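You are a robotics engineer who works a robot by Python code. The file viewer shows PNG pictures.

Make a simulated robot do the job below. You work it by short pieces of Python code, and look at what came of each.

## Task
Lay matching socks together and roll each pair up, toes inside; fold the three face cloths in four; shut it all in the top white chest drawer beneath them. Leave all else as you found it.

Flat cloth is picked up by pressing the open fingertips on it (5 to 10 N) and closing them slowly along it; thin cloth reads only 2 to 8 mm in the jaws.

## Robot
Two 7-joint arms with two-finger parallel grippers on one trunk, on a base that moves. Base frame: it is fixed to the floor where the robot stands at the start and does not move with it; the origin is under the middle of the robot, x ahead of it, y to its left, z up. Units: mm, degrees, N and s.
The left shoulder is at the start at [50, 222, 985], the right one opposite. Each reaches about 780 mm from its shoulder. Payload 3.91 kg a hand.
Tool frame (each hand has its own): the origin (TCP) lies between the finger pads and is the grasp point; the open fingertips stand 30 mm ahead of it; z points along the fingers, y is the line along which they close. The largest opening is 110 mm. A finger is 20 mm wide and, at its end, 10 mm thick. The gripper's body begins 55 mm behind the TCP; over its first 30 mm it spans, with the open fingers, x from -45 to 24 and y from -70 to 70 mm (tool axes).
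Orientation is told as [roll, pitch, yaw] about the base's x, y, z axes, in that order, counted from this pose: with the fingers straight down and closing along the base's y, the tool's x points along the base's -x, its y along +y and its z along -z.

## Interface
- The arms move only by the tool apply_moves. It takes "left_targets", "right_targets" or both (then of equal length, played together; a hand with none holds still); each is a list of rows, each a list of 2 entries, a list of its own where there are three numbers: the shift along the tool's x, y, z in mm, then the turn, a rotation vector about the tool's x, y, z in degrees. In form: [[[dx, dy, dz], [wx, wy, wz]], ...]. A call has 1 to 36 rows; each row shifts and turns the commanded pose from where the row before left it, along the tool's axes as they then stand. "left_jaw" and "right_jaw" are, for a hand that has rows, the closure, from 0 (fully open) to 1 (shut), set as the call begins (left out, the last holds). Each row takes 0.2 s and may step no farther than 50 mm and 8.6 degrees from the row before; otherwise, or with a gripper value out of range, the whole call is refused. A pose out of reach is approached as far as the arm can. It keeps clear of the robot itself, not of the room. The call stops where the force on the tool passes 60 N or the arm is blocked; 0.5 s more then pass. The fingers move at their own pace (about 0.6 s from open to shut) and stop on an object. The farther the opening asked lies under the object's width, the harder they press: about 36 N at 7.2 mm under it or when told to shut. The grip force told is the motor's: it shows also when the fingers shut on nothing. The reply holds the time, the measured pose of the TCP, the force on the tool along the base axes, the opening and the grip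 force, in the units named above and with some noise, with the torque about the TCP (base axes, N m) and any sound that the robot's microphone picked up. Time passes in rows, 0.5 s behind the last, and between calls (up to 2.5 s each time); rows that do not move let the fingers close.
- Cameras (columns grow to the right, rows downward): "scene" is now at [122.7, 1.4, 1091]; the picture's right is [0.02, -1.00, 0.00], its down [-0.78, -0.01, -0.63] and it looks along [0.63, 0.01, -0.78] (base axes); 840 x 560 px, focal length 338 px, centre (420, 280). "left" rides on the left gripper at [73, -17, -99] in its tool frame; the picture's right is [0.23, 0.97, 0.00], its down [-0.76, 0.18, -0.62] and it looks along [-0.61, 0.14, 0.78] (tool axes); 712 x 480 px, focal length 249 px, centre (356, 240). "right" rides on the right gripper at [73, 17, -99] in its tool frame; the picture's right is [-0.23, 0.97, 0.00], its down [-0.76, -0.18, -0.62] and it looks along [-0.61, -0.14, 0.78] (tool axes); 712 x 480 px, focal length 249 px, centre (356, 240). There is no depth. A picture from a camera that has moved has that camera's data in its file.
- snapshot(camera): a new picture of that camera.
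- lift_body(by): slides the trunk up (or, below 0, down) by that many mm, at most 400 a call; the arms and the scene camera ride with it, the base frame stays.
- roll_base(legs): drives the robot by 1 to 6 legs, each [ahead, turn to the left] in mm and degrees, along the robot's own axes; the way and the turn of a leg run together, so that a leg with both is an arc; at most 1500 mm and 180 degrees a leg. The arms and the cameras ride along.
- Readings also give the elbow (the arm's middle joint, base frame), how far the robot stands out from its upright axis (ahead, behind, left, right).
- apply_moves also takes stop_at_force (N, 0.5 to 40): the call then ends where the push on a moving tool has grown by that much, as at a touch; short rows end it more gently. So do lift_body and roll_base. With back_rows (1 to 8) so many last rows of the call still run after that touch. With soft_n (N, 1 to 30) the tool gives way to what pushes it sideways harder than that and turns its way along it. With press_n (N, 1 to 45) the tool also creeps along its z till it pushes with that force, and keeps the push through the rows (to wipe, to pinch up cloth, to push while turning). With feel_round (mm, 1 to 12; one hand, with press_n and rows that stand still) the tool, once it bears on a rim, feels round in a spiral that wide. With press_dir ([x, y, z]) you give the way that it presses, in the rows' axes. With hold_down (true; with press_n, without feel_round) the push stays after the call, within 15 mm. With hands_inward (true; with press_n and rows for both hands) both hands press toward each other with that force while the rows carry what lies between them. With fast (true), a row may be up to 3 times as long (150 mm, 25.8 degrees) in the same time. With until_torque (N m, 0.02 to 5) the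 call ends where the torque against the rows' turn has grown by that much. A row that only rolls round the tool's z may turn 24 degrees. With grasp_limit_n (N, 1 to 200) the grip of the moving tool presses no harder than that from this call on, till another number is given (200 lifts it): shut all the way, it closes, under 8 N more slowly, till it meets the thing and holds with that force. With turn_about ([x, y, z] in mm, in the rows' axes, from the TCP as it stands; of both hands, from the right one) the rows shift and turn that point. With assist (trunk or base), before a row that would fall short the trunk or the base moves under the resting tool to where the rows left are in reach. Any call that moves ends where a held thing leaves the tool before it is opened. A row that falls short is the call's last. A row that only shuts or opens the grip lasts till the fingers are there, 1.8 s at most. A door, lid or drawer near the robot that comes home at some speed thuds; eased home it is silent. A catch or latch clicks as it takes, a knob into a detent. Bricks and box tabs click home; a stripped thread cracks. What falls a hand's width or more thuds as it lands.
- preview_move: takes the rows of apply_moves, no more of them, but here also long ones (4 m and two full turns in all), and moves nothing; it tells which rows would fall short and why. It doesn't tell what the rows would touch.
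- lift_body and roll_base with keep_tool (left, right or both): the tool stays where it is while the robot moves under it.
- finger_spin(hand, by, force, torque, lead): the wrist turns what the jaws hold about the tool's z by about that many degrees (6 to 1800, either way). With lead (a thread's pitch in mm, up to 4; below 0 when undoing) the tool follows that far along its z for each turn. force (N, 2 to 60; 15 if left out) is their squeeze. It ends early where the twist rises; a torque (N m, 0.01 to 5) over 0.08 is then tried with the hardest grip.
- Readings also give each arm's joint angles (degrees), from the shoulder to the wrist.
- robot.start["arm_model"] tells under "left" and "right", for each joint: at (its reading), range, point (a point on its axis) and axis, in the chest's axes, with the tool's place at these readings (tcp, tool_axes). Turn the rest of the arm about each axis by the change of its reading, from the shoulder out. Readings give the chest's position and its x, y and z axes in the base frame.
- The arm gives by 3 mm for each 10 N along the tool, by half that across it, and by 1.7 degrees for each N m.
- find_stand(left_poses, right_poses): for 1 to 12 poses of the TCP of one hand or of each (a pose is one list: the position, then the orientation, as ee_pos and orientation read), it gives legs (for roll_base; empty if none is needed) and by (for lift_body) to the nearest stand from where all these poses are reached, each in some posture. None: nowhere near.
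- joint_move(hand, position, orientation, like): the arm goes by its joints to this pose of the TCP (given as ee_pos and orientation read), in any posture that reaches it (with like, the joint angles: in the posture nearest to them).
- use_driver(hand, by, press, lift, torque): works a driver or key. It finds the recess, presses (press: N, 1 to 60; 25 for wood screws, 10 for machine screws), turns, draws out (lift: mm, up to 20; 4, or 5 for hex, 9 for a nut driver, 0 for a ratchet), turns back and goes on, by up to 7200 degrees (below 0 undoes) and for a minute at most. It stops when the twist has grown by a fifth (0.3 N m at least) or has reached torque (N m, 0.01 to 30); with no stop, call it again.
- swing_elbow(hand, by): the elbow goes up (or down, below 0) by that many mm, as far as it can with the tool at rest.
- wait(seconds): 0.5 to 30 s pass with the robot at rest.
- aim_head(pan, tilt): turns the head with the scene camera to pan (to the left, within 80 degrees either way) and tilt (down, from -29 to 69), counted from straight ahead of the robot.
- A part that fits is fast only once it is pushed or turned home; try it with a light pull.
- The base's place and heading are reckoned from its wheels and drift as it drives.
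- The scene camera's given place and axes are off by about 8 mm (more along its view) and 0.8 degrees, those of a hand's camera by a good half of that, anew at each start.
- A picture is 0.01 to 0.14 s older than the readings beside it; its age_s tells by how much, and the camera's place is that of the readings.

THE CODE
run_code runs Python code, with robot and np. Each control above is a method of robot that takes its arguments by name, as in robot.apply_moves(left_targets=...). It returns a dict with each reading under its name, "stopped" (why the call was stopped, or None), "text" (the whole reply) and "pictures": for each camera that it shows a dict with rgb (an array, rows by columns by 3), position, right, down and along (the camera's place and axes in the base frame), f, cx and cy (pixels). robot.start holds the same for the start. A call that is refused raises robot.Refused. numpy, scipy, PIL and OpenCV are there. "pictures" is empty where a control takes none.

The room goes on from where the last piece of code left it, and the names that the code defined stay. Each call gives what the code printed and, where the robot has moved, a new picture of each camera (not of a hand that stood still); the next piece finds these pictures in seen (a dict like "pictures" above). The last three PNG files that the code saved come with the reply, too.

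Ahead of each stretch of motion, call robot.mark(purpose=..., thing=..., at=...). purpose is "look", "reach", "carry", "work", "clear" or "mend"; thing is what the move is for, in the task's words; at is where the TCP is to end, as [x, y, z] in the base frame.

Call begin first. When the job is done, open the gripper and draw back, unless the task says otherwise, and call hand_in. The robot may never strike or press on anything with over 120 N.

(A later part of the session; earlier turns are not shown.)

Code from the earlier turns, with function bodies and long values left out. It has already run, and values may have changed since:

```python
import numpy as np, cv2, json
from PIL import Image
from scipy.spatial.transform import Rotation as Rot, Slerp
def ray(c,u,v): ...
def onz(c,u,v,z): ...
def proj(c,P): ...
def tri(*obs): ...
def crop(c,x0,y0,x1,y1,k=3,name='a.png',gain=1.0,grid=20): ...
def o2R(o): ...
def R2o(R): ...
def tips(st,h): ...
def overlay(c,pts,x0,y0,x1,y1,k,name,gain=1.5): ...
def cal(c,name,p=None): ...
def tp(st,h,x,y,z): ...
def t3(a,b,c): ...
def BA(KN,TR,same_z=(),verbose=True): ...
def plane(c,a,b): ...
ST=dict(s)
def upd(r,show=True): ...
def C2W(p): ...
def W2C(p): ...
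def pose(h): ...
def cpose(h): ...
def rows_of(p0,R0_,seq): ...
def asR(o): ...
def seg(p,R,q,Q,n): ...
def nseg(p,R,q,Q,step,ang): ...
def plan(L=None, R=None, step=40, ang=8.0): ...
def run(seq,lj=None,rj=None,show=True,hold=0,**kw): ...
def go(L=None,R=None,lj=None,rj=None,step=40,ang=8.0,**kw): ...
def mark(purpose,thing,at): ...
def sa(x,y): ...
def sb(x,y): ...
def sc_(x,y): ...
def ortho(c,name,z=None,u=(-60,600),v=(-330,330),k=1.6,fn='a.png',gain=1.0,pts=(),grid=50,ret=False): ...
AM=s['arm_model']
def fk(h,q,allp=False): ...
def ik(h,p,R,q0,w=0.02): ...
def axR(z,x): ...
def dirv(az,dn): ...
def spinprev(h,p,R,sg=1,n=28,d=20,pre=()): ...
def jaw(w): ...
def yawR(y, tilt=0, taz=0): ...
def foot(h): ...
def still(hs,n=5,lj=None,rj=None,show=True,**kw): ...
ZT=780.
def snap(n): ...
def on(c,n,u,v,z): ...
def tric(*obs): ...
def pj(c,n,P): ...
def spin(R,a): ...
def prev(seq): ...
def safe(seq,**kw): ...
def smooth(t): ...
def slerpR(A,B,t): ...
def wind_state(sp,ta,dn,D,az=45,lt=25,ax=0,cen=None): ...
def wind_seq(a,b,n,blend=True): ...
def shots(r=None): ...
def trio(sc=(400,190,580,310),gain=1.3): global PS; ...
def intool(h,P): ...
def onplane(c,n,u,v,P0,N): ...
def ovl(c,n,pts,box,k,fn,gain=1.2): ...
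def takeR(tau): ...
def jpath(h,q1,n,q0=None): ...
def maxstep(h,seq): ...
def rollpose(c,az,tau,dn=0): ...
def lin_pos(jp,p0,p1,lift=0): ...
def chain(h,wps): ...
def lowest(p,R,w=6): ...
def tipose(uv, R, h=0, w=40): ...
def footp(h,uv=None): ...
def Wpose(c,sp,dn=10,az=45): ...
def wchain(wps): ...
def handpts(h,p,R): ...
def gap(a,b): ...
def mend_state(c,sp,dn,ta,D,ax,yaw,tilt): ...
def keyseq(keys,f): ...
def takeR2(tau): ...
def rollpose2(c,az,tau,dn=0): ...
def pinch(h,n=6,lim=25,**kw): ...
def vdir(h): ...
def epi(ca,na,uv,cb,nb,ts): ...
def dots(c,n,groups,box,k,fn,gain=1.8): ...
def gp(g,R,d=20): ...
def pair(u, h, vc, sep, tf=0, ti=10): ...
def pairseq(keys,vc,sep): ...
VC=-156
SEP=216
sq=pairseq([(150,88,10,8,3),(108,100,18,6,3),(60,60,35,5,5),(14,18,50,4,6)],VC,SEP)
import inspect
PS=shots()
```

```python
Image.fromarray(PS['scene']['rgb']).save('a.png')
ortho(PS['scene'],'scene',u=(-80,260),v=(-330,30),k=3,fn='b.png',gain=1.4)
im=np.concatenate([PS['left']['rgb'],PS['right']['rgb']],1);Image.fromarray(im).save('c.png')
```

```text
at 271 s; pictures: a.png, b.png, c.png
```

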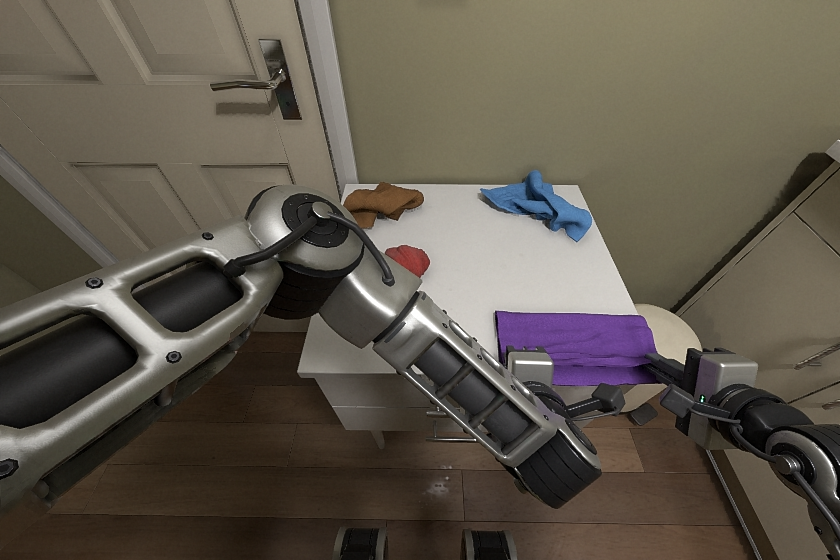

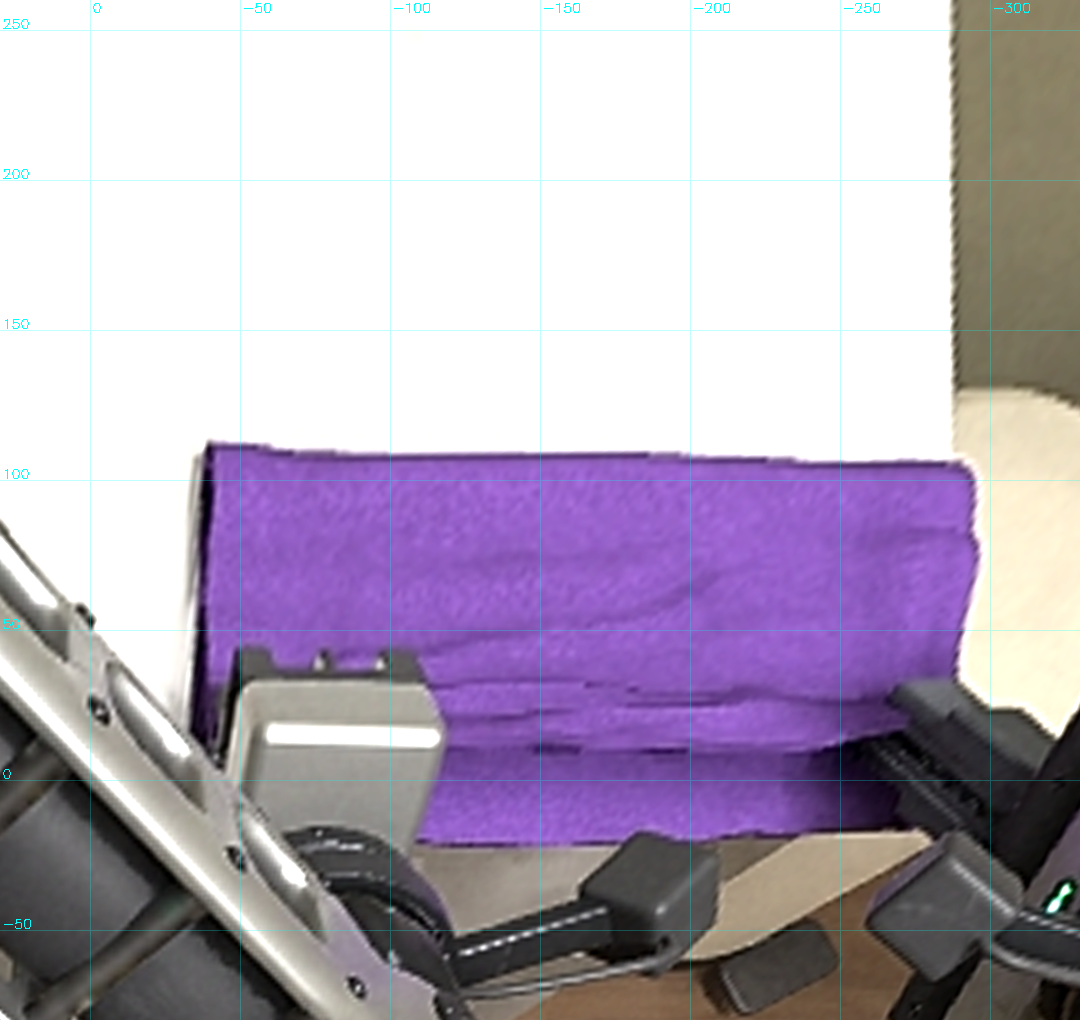

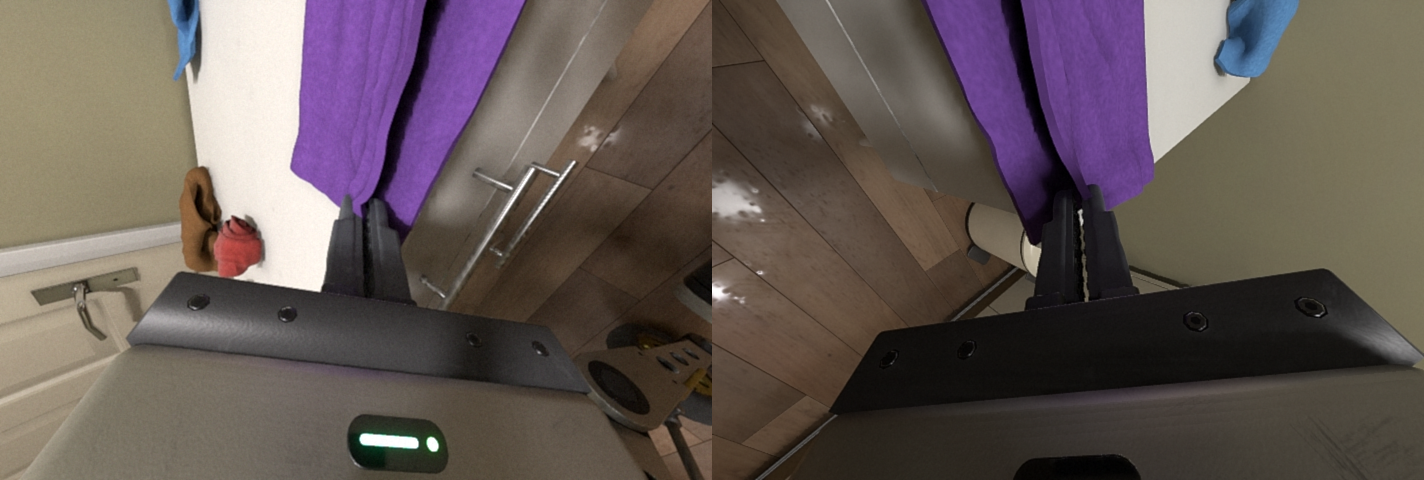

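```python
VC,SEP=-156,216
s1=pairseq([(-2,17,58,4,3)],VC,SEP)
print(prev(s1))
l,r_=pair(-2,17,VC,SEP,58,4)
mark('work','purple face cloth',r_[0])
safe(s1)
PS=shots()
ortho(PS['scene'],'scene',u=(-80,260),v=(-330,30),k=3,fn='b.png',gain=1.4)
```

```text
True
t 272.4 stopped None
  left c [-27.2 -46.1 812.7] o [-58.2   2.2  86.6] F [1.8, -1.4, 0.3] open 2.9 gf 22.5 q [69, -22, -131, 91, -160, 98, 45]
  right c [ -28.1 -265.9  812.4] o [ 58.4   2.1 -86.9] F [0.0, 3.2, 1.7] open 2.9 gf 21.2 q [-44, 26, 16, 123, -144, 24, -94]
   left joints allow a turn about the tool's z of: [210.0, -130.0] | right joints allow a turn about the tool's z of: [90.0, -100.0]
at 272 s; pictures: scene, right, left, b.png
```

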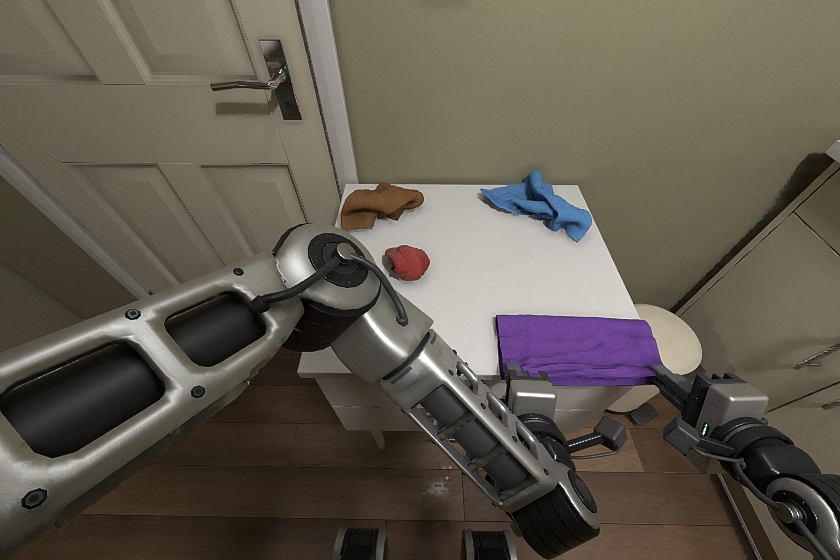

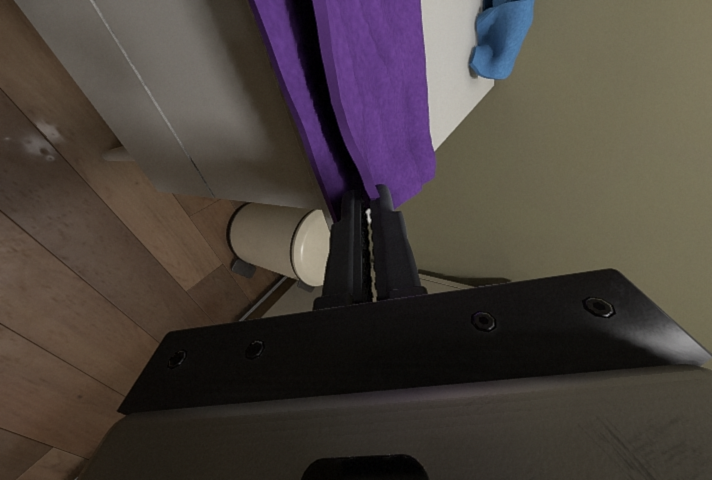

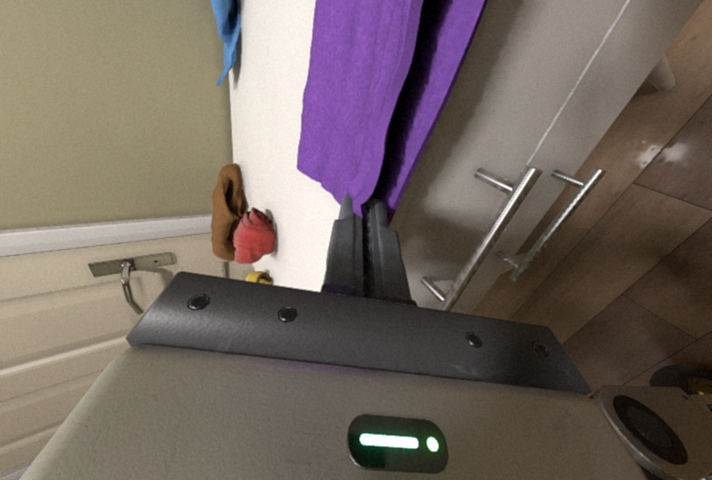

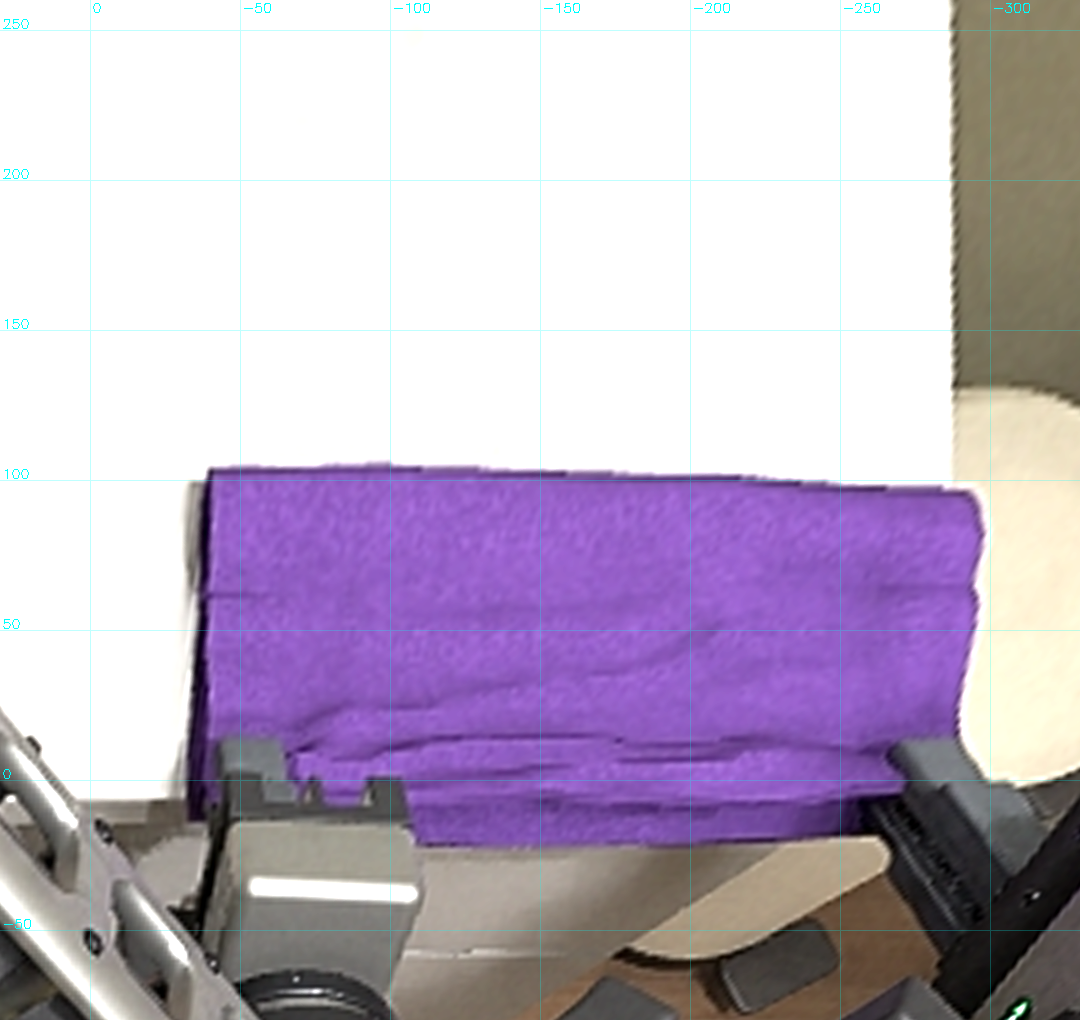

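```python
pl,Rl=cpose('left');pr,Rr=cpose('right')
def back(p,R,d,up=0): return p-d*R[:,2]+np.array([0,0,up])
seq={'left':chain('left',[(back(pl,Rl,0,2),Rl,2),(back(pl,Rl,20,3),Rl,2),(back(pl,Rl,50,15),Rl,2)]),
     'right':chain('right',[(back(pr,Rr,0,2),Rr,2),(back(pr,Rr,20,3),Rr,2),(back(pr,Rr,50,15),Rr,2)])}
mark('clear','purple face cloth',back(pr,Rr,50,15))
safe(seq,lj=jaw(13),rj=jaw(13))
PS=shots()
ortho(PS['scene'],'scene',z=ZT+8,u=(-80,260),v=(-330,30),k=3,fn='b.png',gain=1.4)
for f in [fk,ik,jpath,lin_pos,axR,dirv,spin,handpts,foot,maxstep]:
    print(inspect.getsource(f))
```

```text
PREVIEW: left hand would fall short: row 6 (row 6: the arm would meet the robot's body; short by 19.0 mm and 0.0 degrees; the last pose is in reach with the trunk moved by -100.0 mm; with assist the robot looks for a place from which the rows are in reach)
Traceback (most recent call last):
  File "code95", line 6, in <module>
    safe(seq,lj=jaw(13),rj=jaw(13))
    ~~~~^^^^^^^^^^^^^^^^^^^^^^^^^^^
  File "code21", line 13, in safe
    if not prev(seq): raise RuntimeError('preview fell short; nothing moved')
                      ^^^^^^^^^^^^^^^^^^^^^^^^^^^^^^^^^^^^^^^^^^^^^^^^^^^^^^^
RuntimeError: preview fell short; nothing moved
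at 272 s; pictures: scene
```

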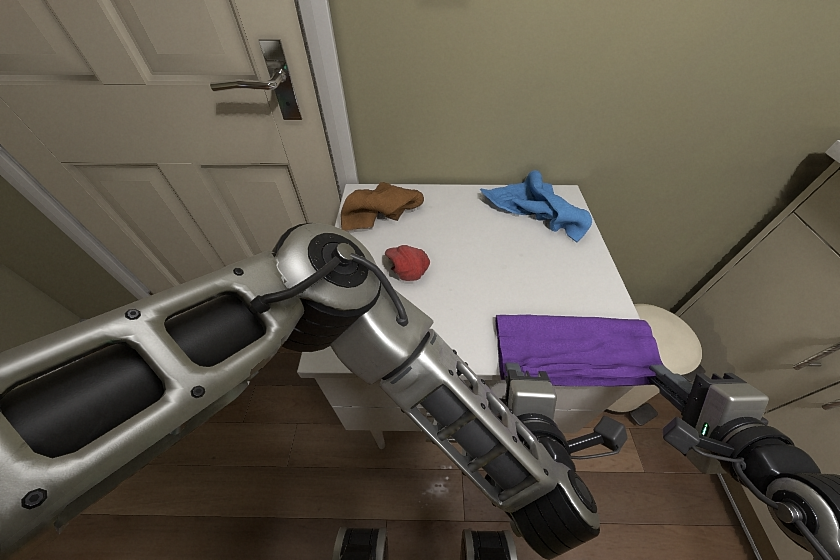

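```python
l2,r2=pair(-24,32,VC,SEP+16,56,5)
l3,r3=pair(-32,55,VC,SEP+80,44,8)
seq={'left':chain('left',[(back(pl,Rl,0,2),Rl,2),(*l2,3),(*l3,2)]),
     'right':chain('right',[(back(pr,Rr,0,2),Rr,2),(*r2,3),(*r3,2)])}
mark('clear','purple face cloth',r3[0])
safe(seq,lj=jaw(13),rj=jaw(13))
PS=shots()
ortho(PS['scene'],'scene',z=ZT+8,u=(-80,260),v=(-330,30),k=3,fn='b.png',gain=1.4)
```

```text
t 274.2 stopped None
  left c [-53.   -3.9 856.5] o [-44.2   5.5  84. ] F [1.7, -2.6, -1.4] open 13.0 gf 0.1 q [77, -9, -121, 114, -152, 95, 43]
  right c [ -52.  -308.   857.5] o [ 44.1   5.9 -84.2] F [1.6, 2.4, 2.0] open 13.0 gf 0.1 q [-54, 41, 33, 129, -122, 41, -92]
   left joints allow a turn about the tool's z of: [230.0, -140.0] | right joints allow a turn about the tool's z of: [200.0, -90.0]
at 274 s; pictures: scene, right, left, b.png
```

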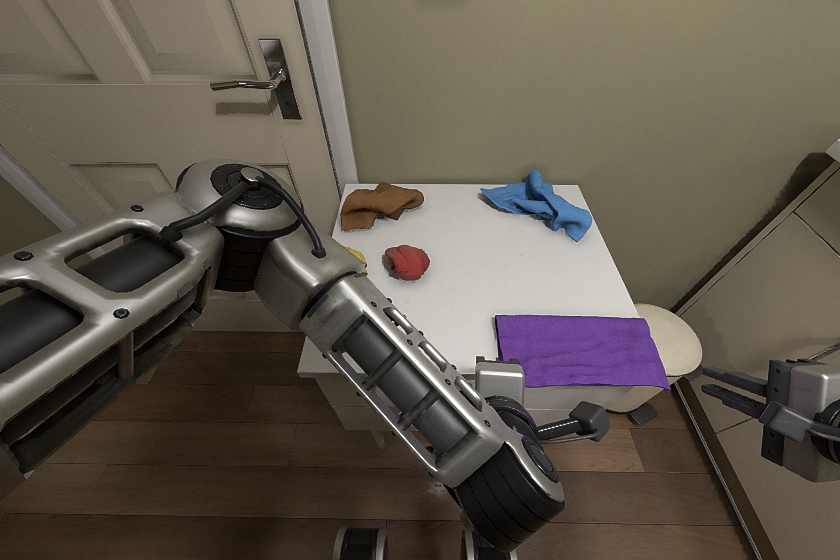

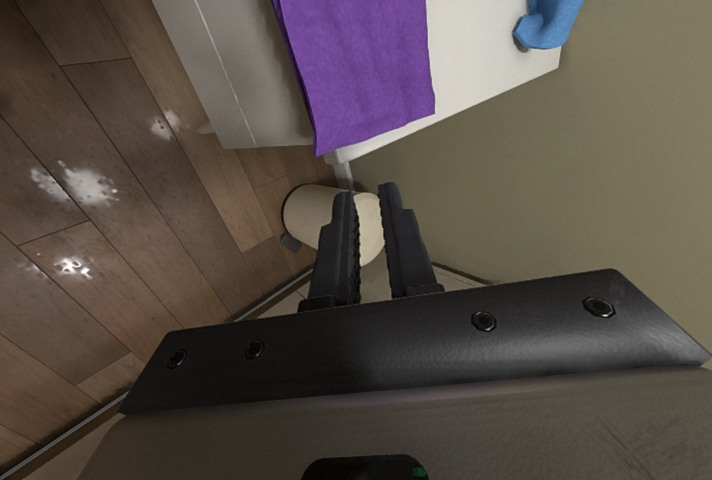

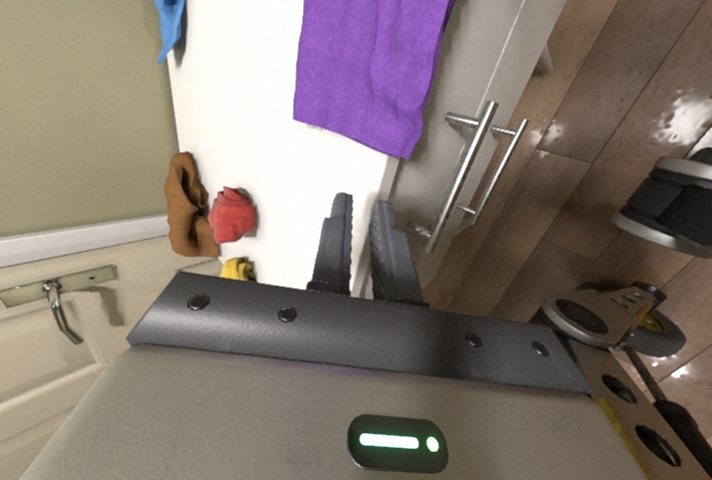

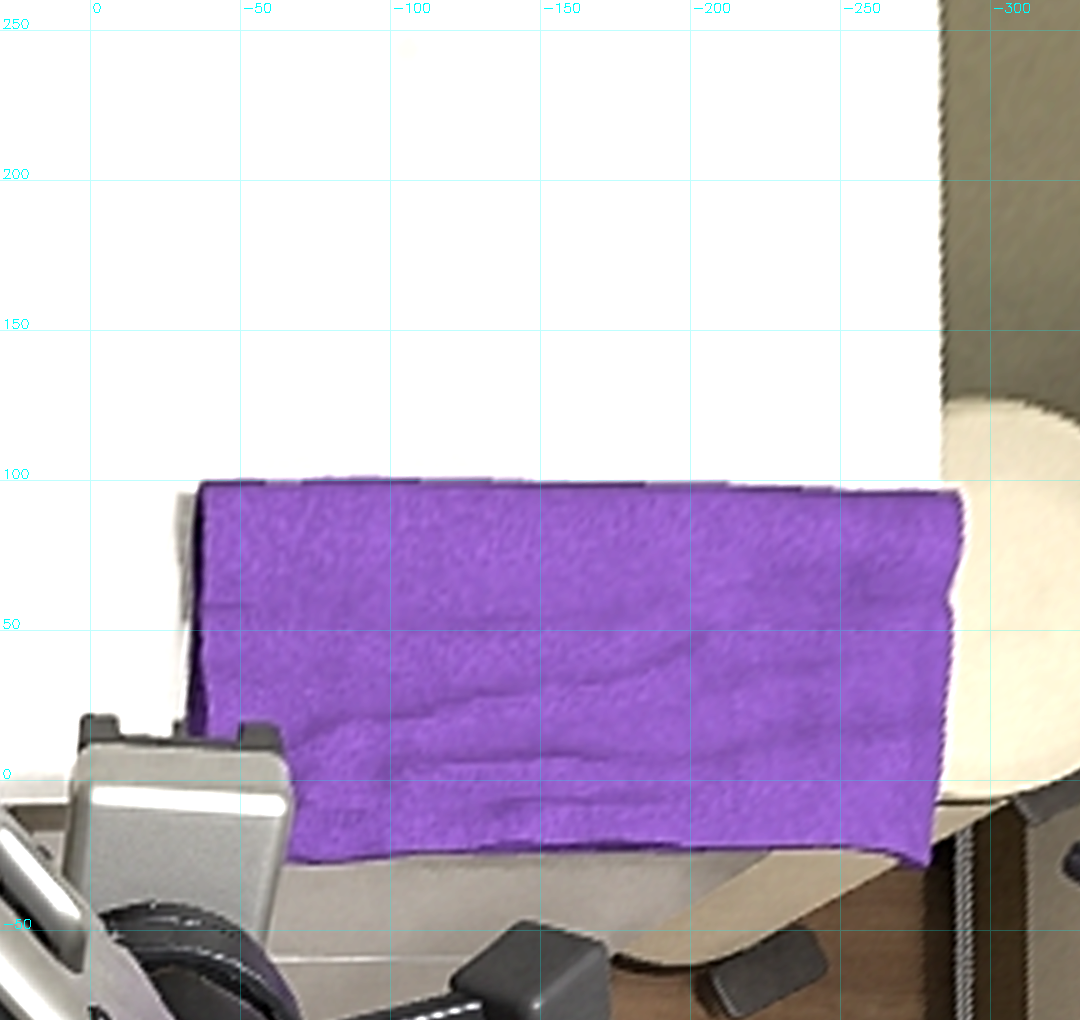

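```python
ortho(PS['left'],'left',z=ZT+5,u=(-60,140),v=(-130,10),k=4,fn='a.png',gain=1.0,grid=20)
ortho(PS['right'],'right',z=ZT+5,u=(-60,140),v=(-320,-180),k=4,fn='b.png',gain=1.5,grid=20)
im=np.concatenate([np.array(Image.open('a.png')),np.array(Image.open('b.png'))],1);Image.fromarray(im).save('a.png')
Rp=yawR(0,4.5,-90)
pp,_=tipose((40,-57),Rp,25,60)
RLw=axR(dirv(-60,0),[0,0,1]);pLw=np.array([30,150,960.])
seq=plan(L=[((-10,90,920),slerpR(cpose('left')[1],RLw,.5)),(pLw,RLw)],R=[((10,-210,890),slerpR(cpose('right')[1],Rp,.6)),(pp,Rp)])
print(len(seq['left']),prev(seq),min(gap(a,b) for a,b in zip(seq['left'],seq['right'])),min(lowest(*a,60) for a in seq['right']),min(lowest(*a,26) for a in seq['left']))
print(ik('left',pLw,RLw,ST['left_joint angles']),ik('right',pp,Rp,ST['right_joint angles']))
```

```text
PREVIEW: left hand would fall short: row 5, 6, 7, 8, 9, 10, 11, 12, 13, 14 (row 5: the arm would meet the robot's body; short by 14.0 mm and 5.0 degrees; another posture of the arm reaches the last pose; with assist the robot looks for a place from which the rows are in reach)
14 False 89.41120097976025 804.8430818085443 825.6609539499564
(array([  19.4,   57.6,  -56.4,  122.4, -154.4,   -8.2,   20.6]), np.float64(0.017545978149216216), np.float64(0.009746379742624815)) (array([  30.2,   21.4,  -42.6,  105.7, -145.2,  115. , -132.2]), np.float64(0.010464121796574475), np.float64(0.00817134408498858))
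at 274 s; pictures: scene, b.png, a.png
```

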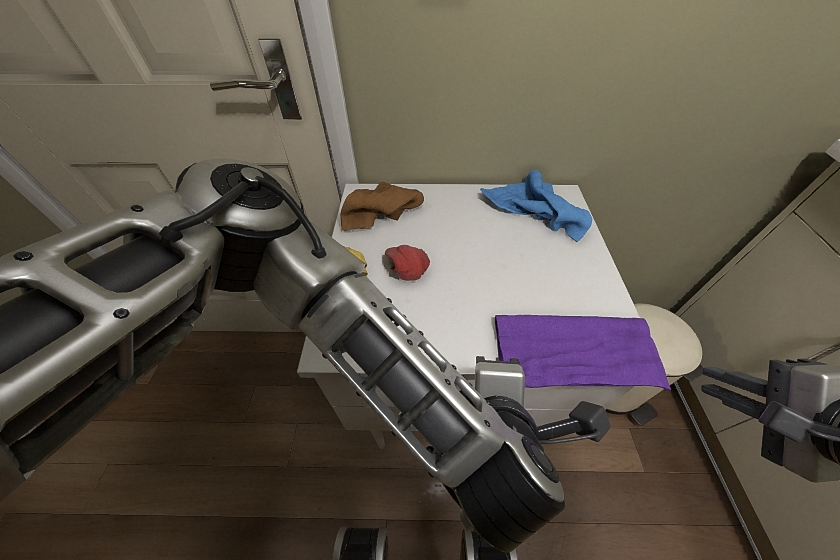

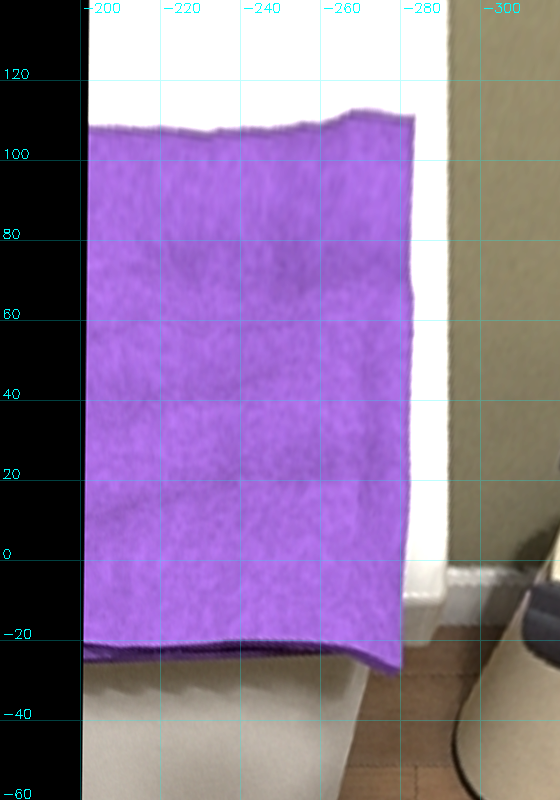

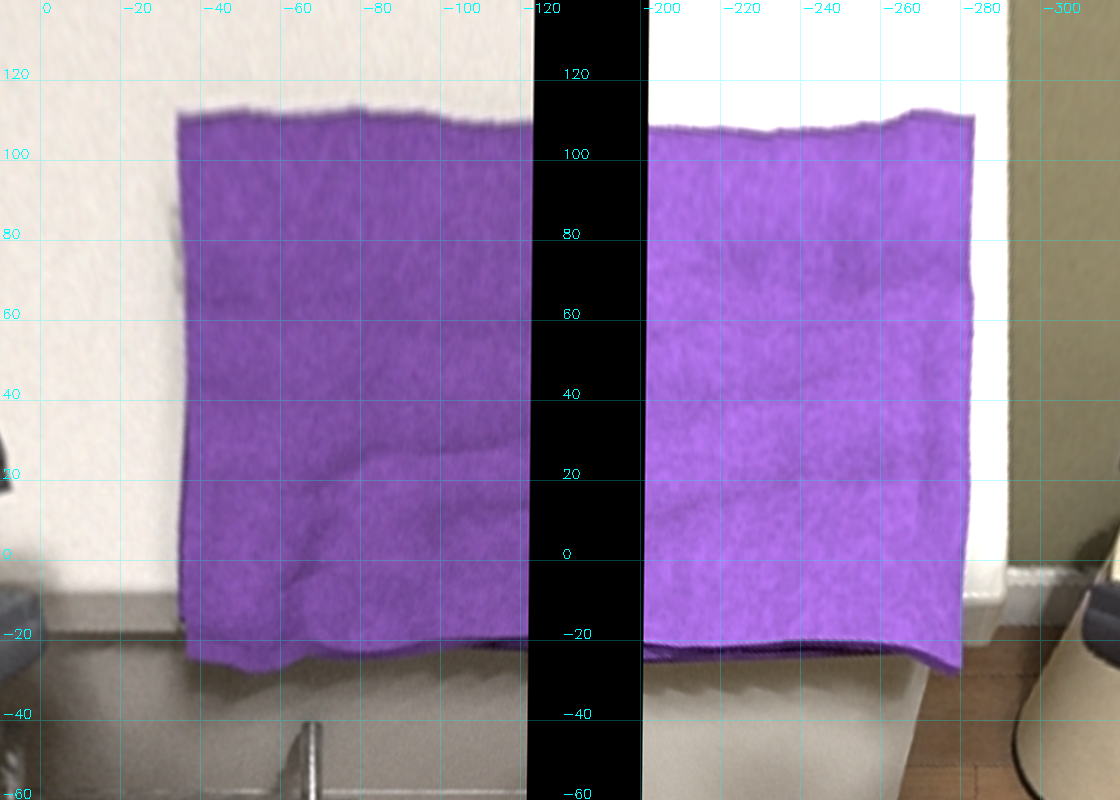

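```python
print(AM['left']['range'],AM['left']['at'],AM['right']['range'],AM['right']['at'])
print(ST['left_joint angles'],ST['right_joint angles'],W2C(np.array(ST['left_elbow'])) if 'left_elbow' in ST else [k for k in ST])
Rl=cpose('left')[1]
for name,L in {
 'a':[((40,100,900),yawR(60,10,-60)),((60,200,930),yawR(20,20,-60))],
 'b':[((40,100,900),yawR(60,10,-60)),((60,170,960),RLw)],
 'c':[((30,80,900),slerpR(Rl,RLw,.25)),((80,150,960),RLw)],
 'd':[((60,120,910),slerpR(Rl,RLw,.3)),((80,180,960),RLw)],
 }.items():
    s=plan(L=L);print(name,len(s['left']),prev(s),min(lowest(*a,26) for a in s['left']))
```

```text
[[-66.0, 170.0], [-23.0, 147.0], [-147.0, 147.0], [2.0, 144.0], [-164.0, 164.0], [-115.0, 115.0], [-172.0, 172.0]] [85.42, 44.86, -74.91, 118.62, -87.21, 101.93, -106.34] [[-66.0, 170.0], [-23.0, 147.0], [-147.0, 147.0], [2.0, 144.0], [-164.0, 164.0], [-115.0, 115.0], [-172.0, 172.0]] [87.97, 34.41, -81.35, 111.39, -88.81, 97.62, -103.06]
[77.1, -9.4, -120.8, 113.9, -152.1, 94.9, 42.8] [-53.6, 41.1, 33.0, 128.6, -122.4, 41.4, -92.1] [ -19.3  236.2 1097. ]
a 12 True 825.3010624914031
b 19 True 825.3010624914031
PREVIEW: left hand would fall short: row 4, 5, 6, 7, 8, 9, 10, 11, 12 (row 4: joint 5 at its end (1 is at the shoulder); short by 21.0 mm and 4.0 degrees; another posture of the arm reaches the last pose; with assist the robot looks for a place from which the rows are in reach)
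c 12 False 828.5984539499564
PREVIEW: left hand would fall short: row 4, 5, 6, 7, 8, 9, 10, 11, 12, 13 (row 4: joint 5 at its end (1 is at the shoulder); short by 29.0 mm and 4.0 degrees; another posture of the arm reaches the last pose; with assist the robot looks for a place from which the rows are in reach)
d 13 False 828.4350411511152
at 274 s; pictures: scene
```

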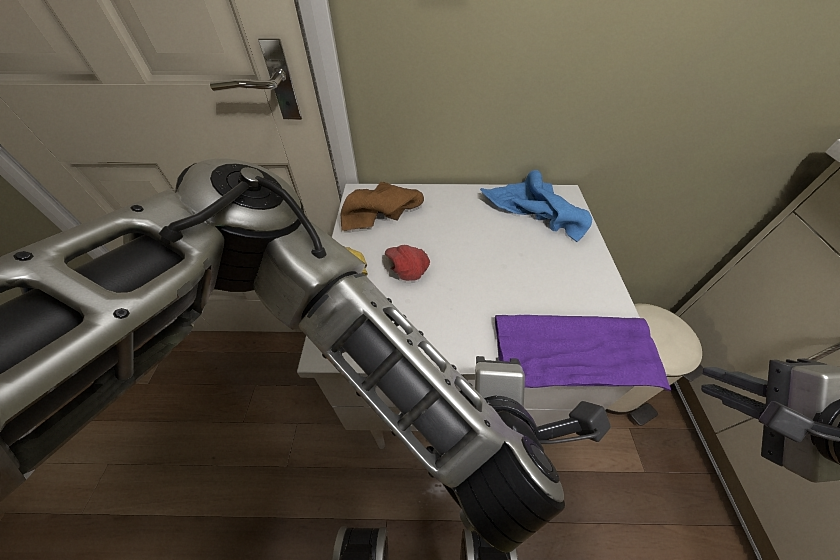

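```python
Rp=yawR(0,4.5,-90)
pp,_=tipose((38,-57),Rp,22,60)
Lq=plan(L=[((40,100,900),yawR(60,10,-60)),((60,170,960),RLw)])['left']
n=len(Lq)
Rq=chain('right',[((10,-220,885),slerpR(cpose('right')[1],Rp,.55),9),(pp+[0,-25,18],Rp,n-11),(pp,Rp,2)])
seq={'left':Lq,'right':Rq}
print(maxstep('right',Rq),min(gap(a,b) for a,b in zip(Lq,Rq)),min(lowest(*a,60) for a in Rq))
mark('reach','purple face cloth',pp)
safe(seq,lj=jaw(26),rj=jaw(60))
PS=shots()
ortho(PS['right'],'right',z=ZT+5,u=(-60,140),v=(-170,40),k=4,fn='a.png',gain=1.4,grid=20,pts=foot('right'))
```

```text
(np.float64(18.3346922213089), np.float64(5.941561975557291)) 108.73129457862836 801.8430818085443
t 278.5 stopped None
code5:53: UserWarning: Gimbal lock detected. Setting third angle to zero since it is not possible to uniquely determine all angles.
  r=upd(robot.apply_moves(**arg,**kw),show)
  left c [ 59.5 170.9 959.9] o [-120.1   90.     0. ] F [2.7, -2.3, -2.2] open 25.9 gf 0.1 q [10, 52, -39, 117, -38, 15, -97]
  right c [ 39.4 -54.6 833.9] o [-4.8 -0.1  0. ] F [1.0, 1.1, 0.1] open 60.5 gf 0.0 q [45, 32, -64, 105, -128, 102, -118]
   time: 278.5 | left_ee_pos: [498.7, 184.5, 959.9] | left_orientation: [-36.1, 90.0, 96.0] | left_ft_force: [2.7, -2.3, -2.2] | left_ft_torque: [0.08, -0.41, -0.42] | left_opening: 25.9 | left_gripper_force: 0.1 | left_joint angles: [10.2, 51.5, -38.9, 116.8, -37.8, 15.2, -97.2] | left_elbow: [122.0, 469.0, 984.0] | right_ee_pos: [525.9, -40.2, 833.9] | right_orientation: [-4.8, -0.1, 12.0] | right_ft_force: [1.0, 1.1, 0.1] | right_ft_torque: [-0.25, -0.02, -0.14] | right_opening: 60.5 | right_gripper_force: 0.0 | right_joint angles: [45.4, 31.8, -64.0, 105.4, -128.3, 102.1, -118.5] | right_elbow: [427.0, -296.0, 995.0] | left joints allow a turn about the tool's z of: [100.0, -360.0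] | right joints allow a turn about the tool's z of: [300.0, -60.0] | trunk travel left (down, up): [-414.0, 68.0] | robot x, y, heading: [117.3, 12.0, 12.0] | stands out: [450.0, 290.0, 520.0, 430.0] | chest position: [115.5, 11.1, 1173.0] | chest axes: [[0.9791, 0.2034, -0.0001], [-0.2034, 0.9791, 0.0001], [0.0001, -0.0001, 1.0]] | head pan, tilt: [1.0, 50.9]
at 279 s; pictures: scene, right, left, a.png
```

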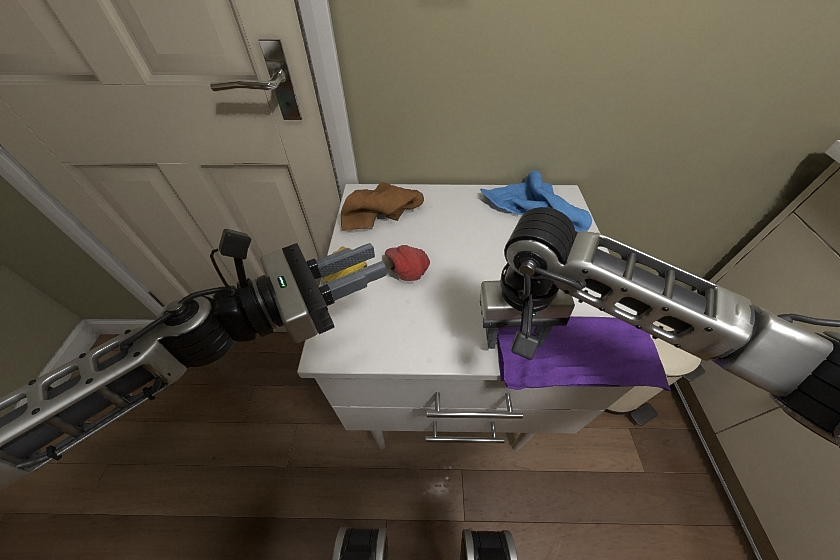

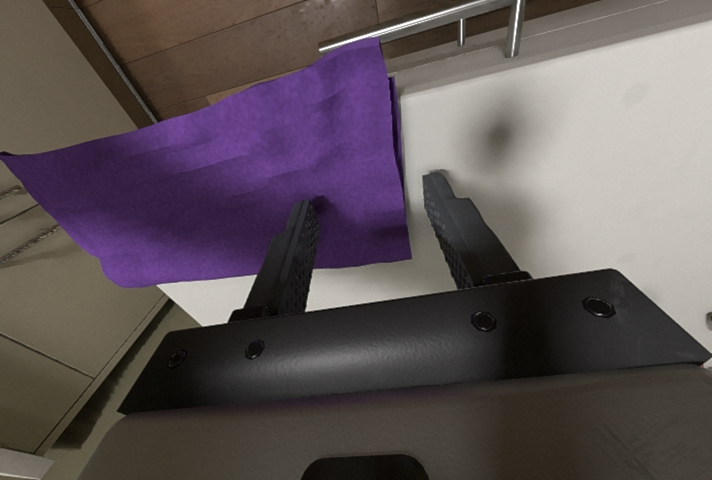

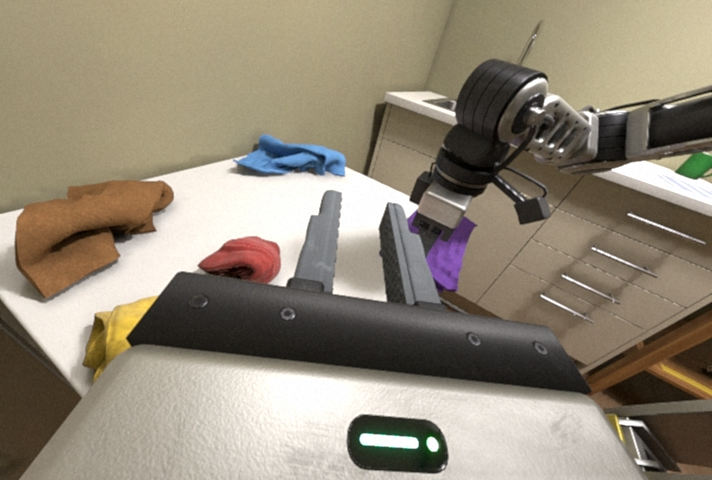

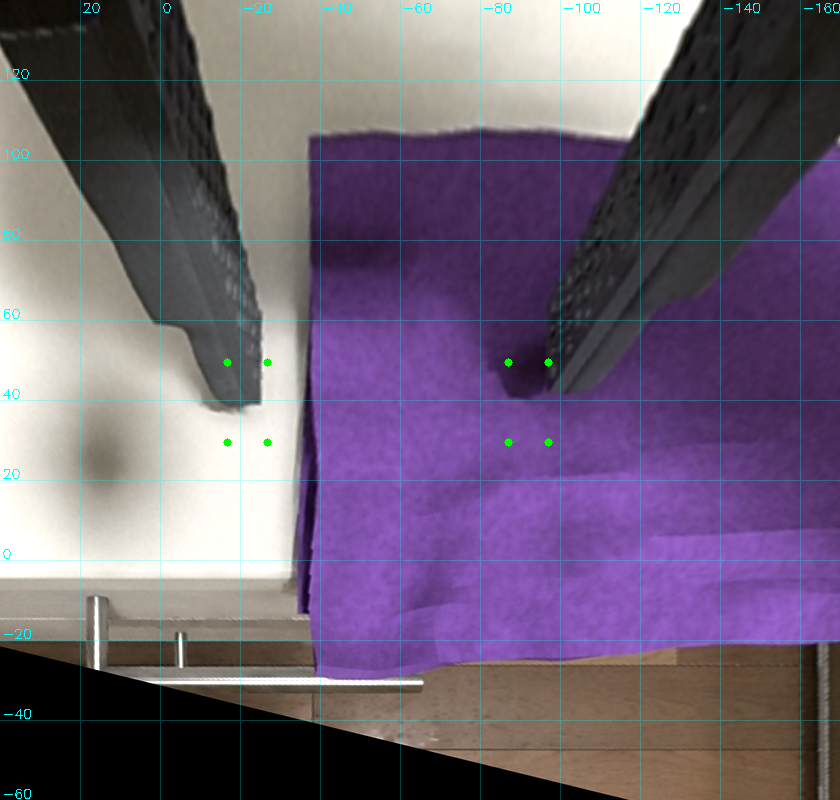

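```python
def endpinch(h,u,v,sg=-1,w=60,t0=4.5,t1=11,n=8):
    # sg: side (in v) on which the inner finger stands
    R0=yawR(0,t0,90*sg);p0,_=tipose((u,v),R0,2,w)
    run({h:chain(h,[(p0,R0,2)])},show=False)
    still([h],4,press_n=n,press_dir=vdir(h))
    p,R=cpose(h);tip=p+30*R[:,2];R1=Rot.from_euler('x',sg*(t1-t0),degrees=True).as_matrix()@R
    tip1=tip+np.array([0,sg*(w/2-6),0]);p1=tip1-30*R1[:,2]
    s=chain(h,[(p1,R1,3)])
    return run({h:s},hold=3,press_n=n,press_dir=vdir(h),grasp_limit_n=30,**{('lj' if h=='left' else 'rj'):1})
# sign check of the added lean
print(Rot.from_euler('x',-6.5,degrees=True).as_matrix()@yawR(0,4.5,-90)[:,2], yawR(0,11,-90)[:,2])
mark('reach','purple face cloth',tipose((38,-57),Rp,0,60)[0])
r=endpinch('right',38,-58)
```

```text
[ 0.  -0.2 -1. ] [ 0.  -0.2 -1. ]
t 280.2 stopped None
  left c [ 58.8 170.8 960.5] o [-53.4  89.9  66.7] F [3.0, -2.0, -2.5] open 25.9 gf 0.0 q [10, 52, -39, 117, -38, 15, -97]
  right c [ 37.5 -56.2 813.5] o [-4.5 -0.1 -0.1] F [0.9, -0.5, 7.0] open 60.5 gf 0.6 q [44, 32, -65, 104, -130, 99, -119]
   time: 280.2 | left_ee_pos: [498.0, 184.3, 960.5] | left_orientation: [-53.4, 89.9, 78.7] | left_ft_force: [3.0, -2.0, -2.5] | left_mean force: [2.99, -2.01, -2.53] | left_ft_torque: [0.08, -0.42, -0.47] | left_opening: 25.9 | left_gripper_force: 0.0 | left_joint angles: [10.2, 51.6, -38.9, 116.9, -37.9, 15.0, -97.1] | left_elbow: [122.0, 470.0, 984.0] | right_ee_pos: [524.4, -42.2, 813.5] | right_orientation: [-4.5, -0.1, 11.9] | right_ft_force: [0.9, -0.5, 7.0] | right_mean force: [1.02, 0.08, 4.77] | right_ft_torque: [-0.12, 0.16, -0.12] | right_opening: 60.5 | right_gripper_force: 0.6 | right_joint angles: [43.7, 32.2, -65.2, 103.7, -129.9, 98.9, -119.3] | right_elbow: [422.0, -298.0, 990.0] | right joints allow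 a turn about the tool's z of: [310.0, -60.0] | trunk travel left (down, up): [-414.0, 68.0] | robot x, y, heading: [117.3, 12.0, 12.0] | stands out: [440.0, 290.0, 520.0, 430.0] | chest position: [115.1, 11.2, 1173.1] | chest axes: [[0.9791, 0.2034, 0.0003], [-0.2034, 0.9791, -0.0001], [-0.0004, 0.0001, 1.0]] | head pan, tilt: [1.0, 50.9]
t 281.9 stopped None
  left c [ 58.7 170.7 960.6] o [-60.9  89.9  59.2] F [3.0, -2.0, -2.5] open 25.9 gf 0.0 q [10, 52, -39, 117, -38, 15, -97]
  right c [ 38.  -76.7 814. ] o [-11.   -0.2  -0.2] F [0.4, 1.6, 9.0] open 9.8 gf 24.9 q [46, 33, -68, 103, -132, 103, -119]
   time: 281.9 | left_ee_pos: [497.9, 184.2, 960.6] | left_orientation: [-60.9, 89.9, 71.2] | left_ft_force: [3.0, -2.0, -2.5] | left_mean force: [2.97, -2.04, -2.52] | left_ft_torque: [0.07, -0.43, -0.43] | left_opening: 25.9 | left_gripper_force: 0.0 | left_joint angles: [10.2, 51.6, -39.0, 116.9, -37.9, 15.0, -97.1] | left_elbow: [122.0, 470.0, 984.0] | right_ee_pos: [529.1, -62.1, 814.0] | right_orientation: [-11.0, -0.2, 11.8] | right_ft_force: [0.4, 1.6, 9.0] | right_mean force: [0.9, 2.62, 8.13] | right_ft_torque: [-0.2, 0.02, -0.25] | right_opening: 9.8 | right_gripper_force: 24.9 | right_joint angles: [45.5, 32.6, -67.8, 103.3, -131.9, 102.9, -118.6] | right_elbow: [426.0, -299.0, 996.0] | right joints allow a turn about the tool's z of: [300.0, -60.0] | trunk travel left (down, up): [-414.0, 68.0] | robot x, y, heading: [117.3, 12.0, 12.0] | stands out: [440.0, 290.0, 520.0, 430.0] | chest position: [115.0, 11.1, 1173.0] | chest axes: [[0.9791, 0.2033, 0.0005], [-0.2033, 0.9791, -0.0002], [-0.0005, 0.0, 1.0]] | head pan, tilt: [1.0, 50.9]
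at 282 s; pictures: scene, right, left
```

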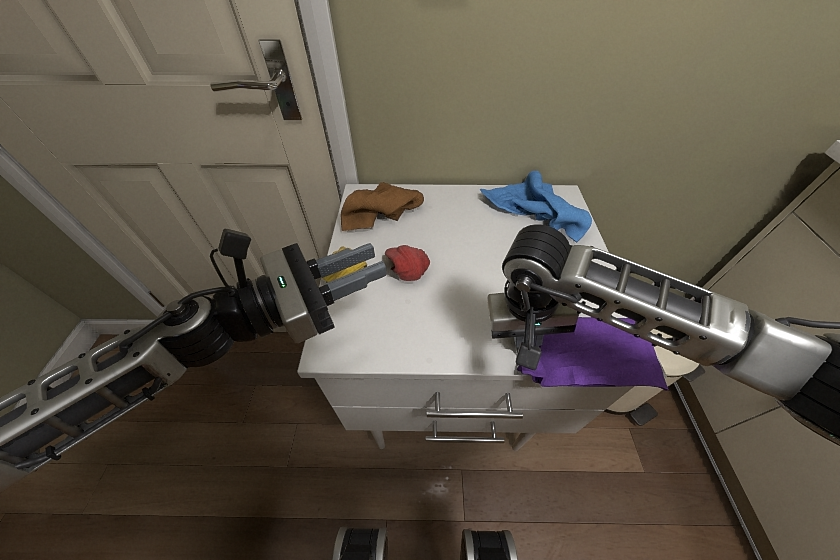

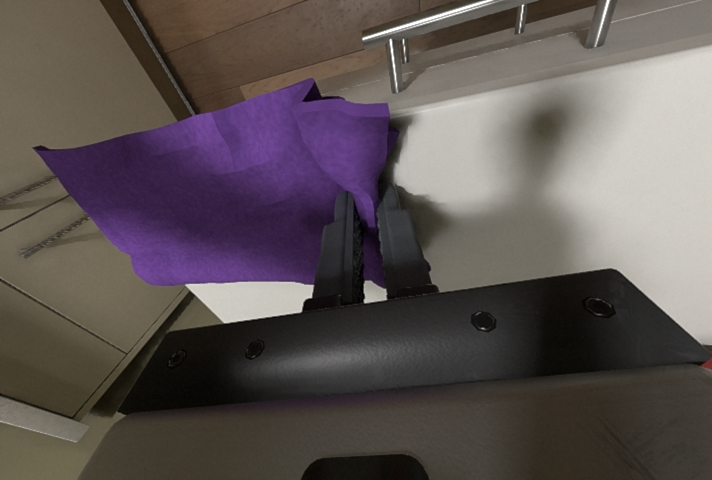

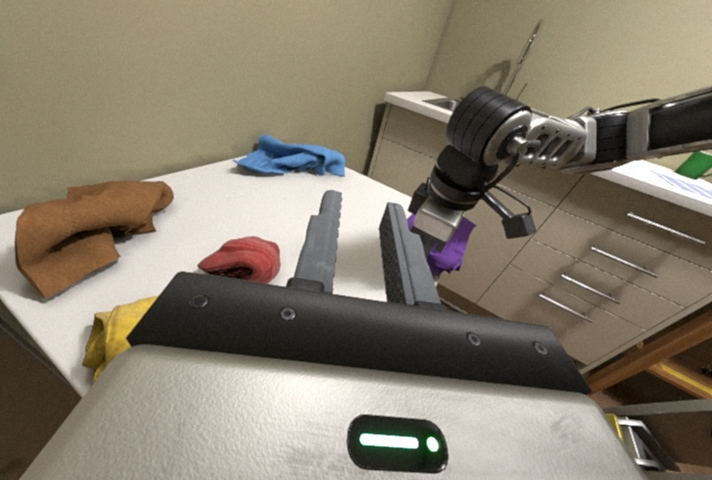

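```python
import warnings;warnings.filterwarnings('ignore')
_upd=upd
import io,contextlib
def upd(r,show=True):
    b=io.StringIO()
    with contextlib.redirect_stdout(b): out=_upd(r,show)
    for ln in b.getvalue().splitlines():
        if 'ee_pos' in ln:
            ex=[s for s in ln.split(' | ') if any(k in s for k in('sound','heard','click','thud','allow','left the','slip'))]
            if ex: print('  ',' | '.join(ex))
        else: print(ln)
    return out
def tp(u,v,h,lean,yaw=0):
    # fingertips' middle at (u,v,h); lean>0: fingers point toward +v
    R=yawR(yaw,lean,90);return np.array([u,v,ZT+h])-30*R[:,2],R
keys=[(38,-96,36,-11,3),(38,-125,60,-5,2),(38,-160,66,6,2),(38,-195,52,18,2),(38,-220,27,30,3)]
s={'right':chain('right',[(*tp(*k[:4]),k[4]) for k in keys])}
mark('work','purple face cloth',tp(*keys[-1][:4])[0])
safe(s)
PS=shots()
crop(PS['scene'],520,280,720,410,k=6,name='a.png',gain=1.5)
ortho(PS['right'],'right',z=ZT+10,u=(-60,140),v=(-330,-120),k=4,fn='b.png',gain=1.6,grid=20,pts=foot('right'))
```

```text
t 284.8 stopped None
  left c [ 59.  170.8 960.5] o [-42.8  89.9  77.3] F [3.1, -1.3, -2.5] open 25.9 gf 0.1 q [10, 52, -39, 117, -38, 15, -97]
  right c [  38.2 -236.   829.3] o [30.2  0.1 -0.2] F [0.3, -1.4, 0.1] open 8.9 gf 26.0 q [28, 67, -46, 94, -81, 68, -169]
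   right joints allow a turn about the tool's z of: [340.0, 0.0]
at 285 s; pictures: scene, right, left, a.png, b.png
```

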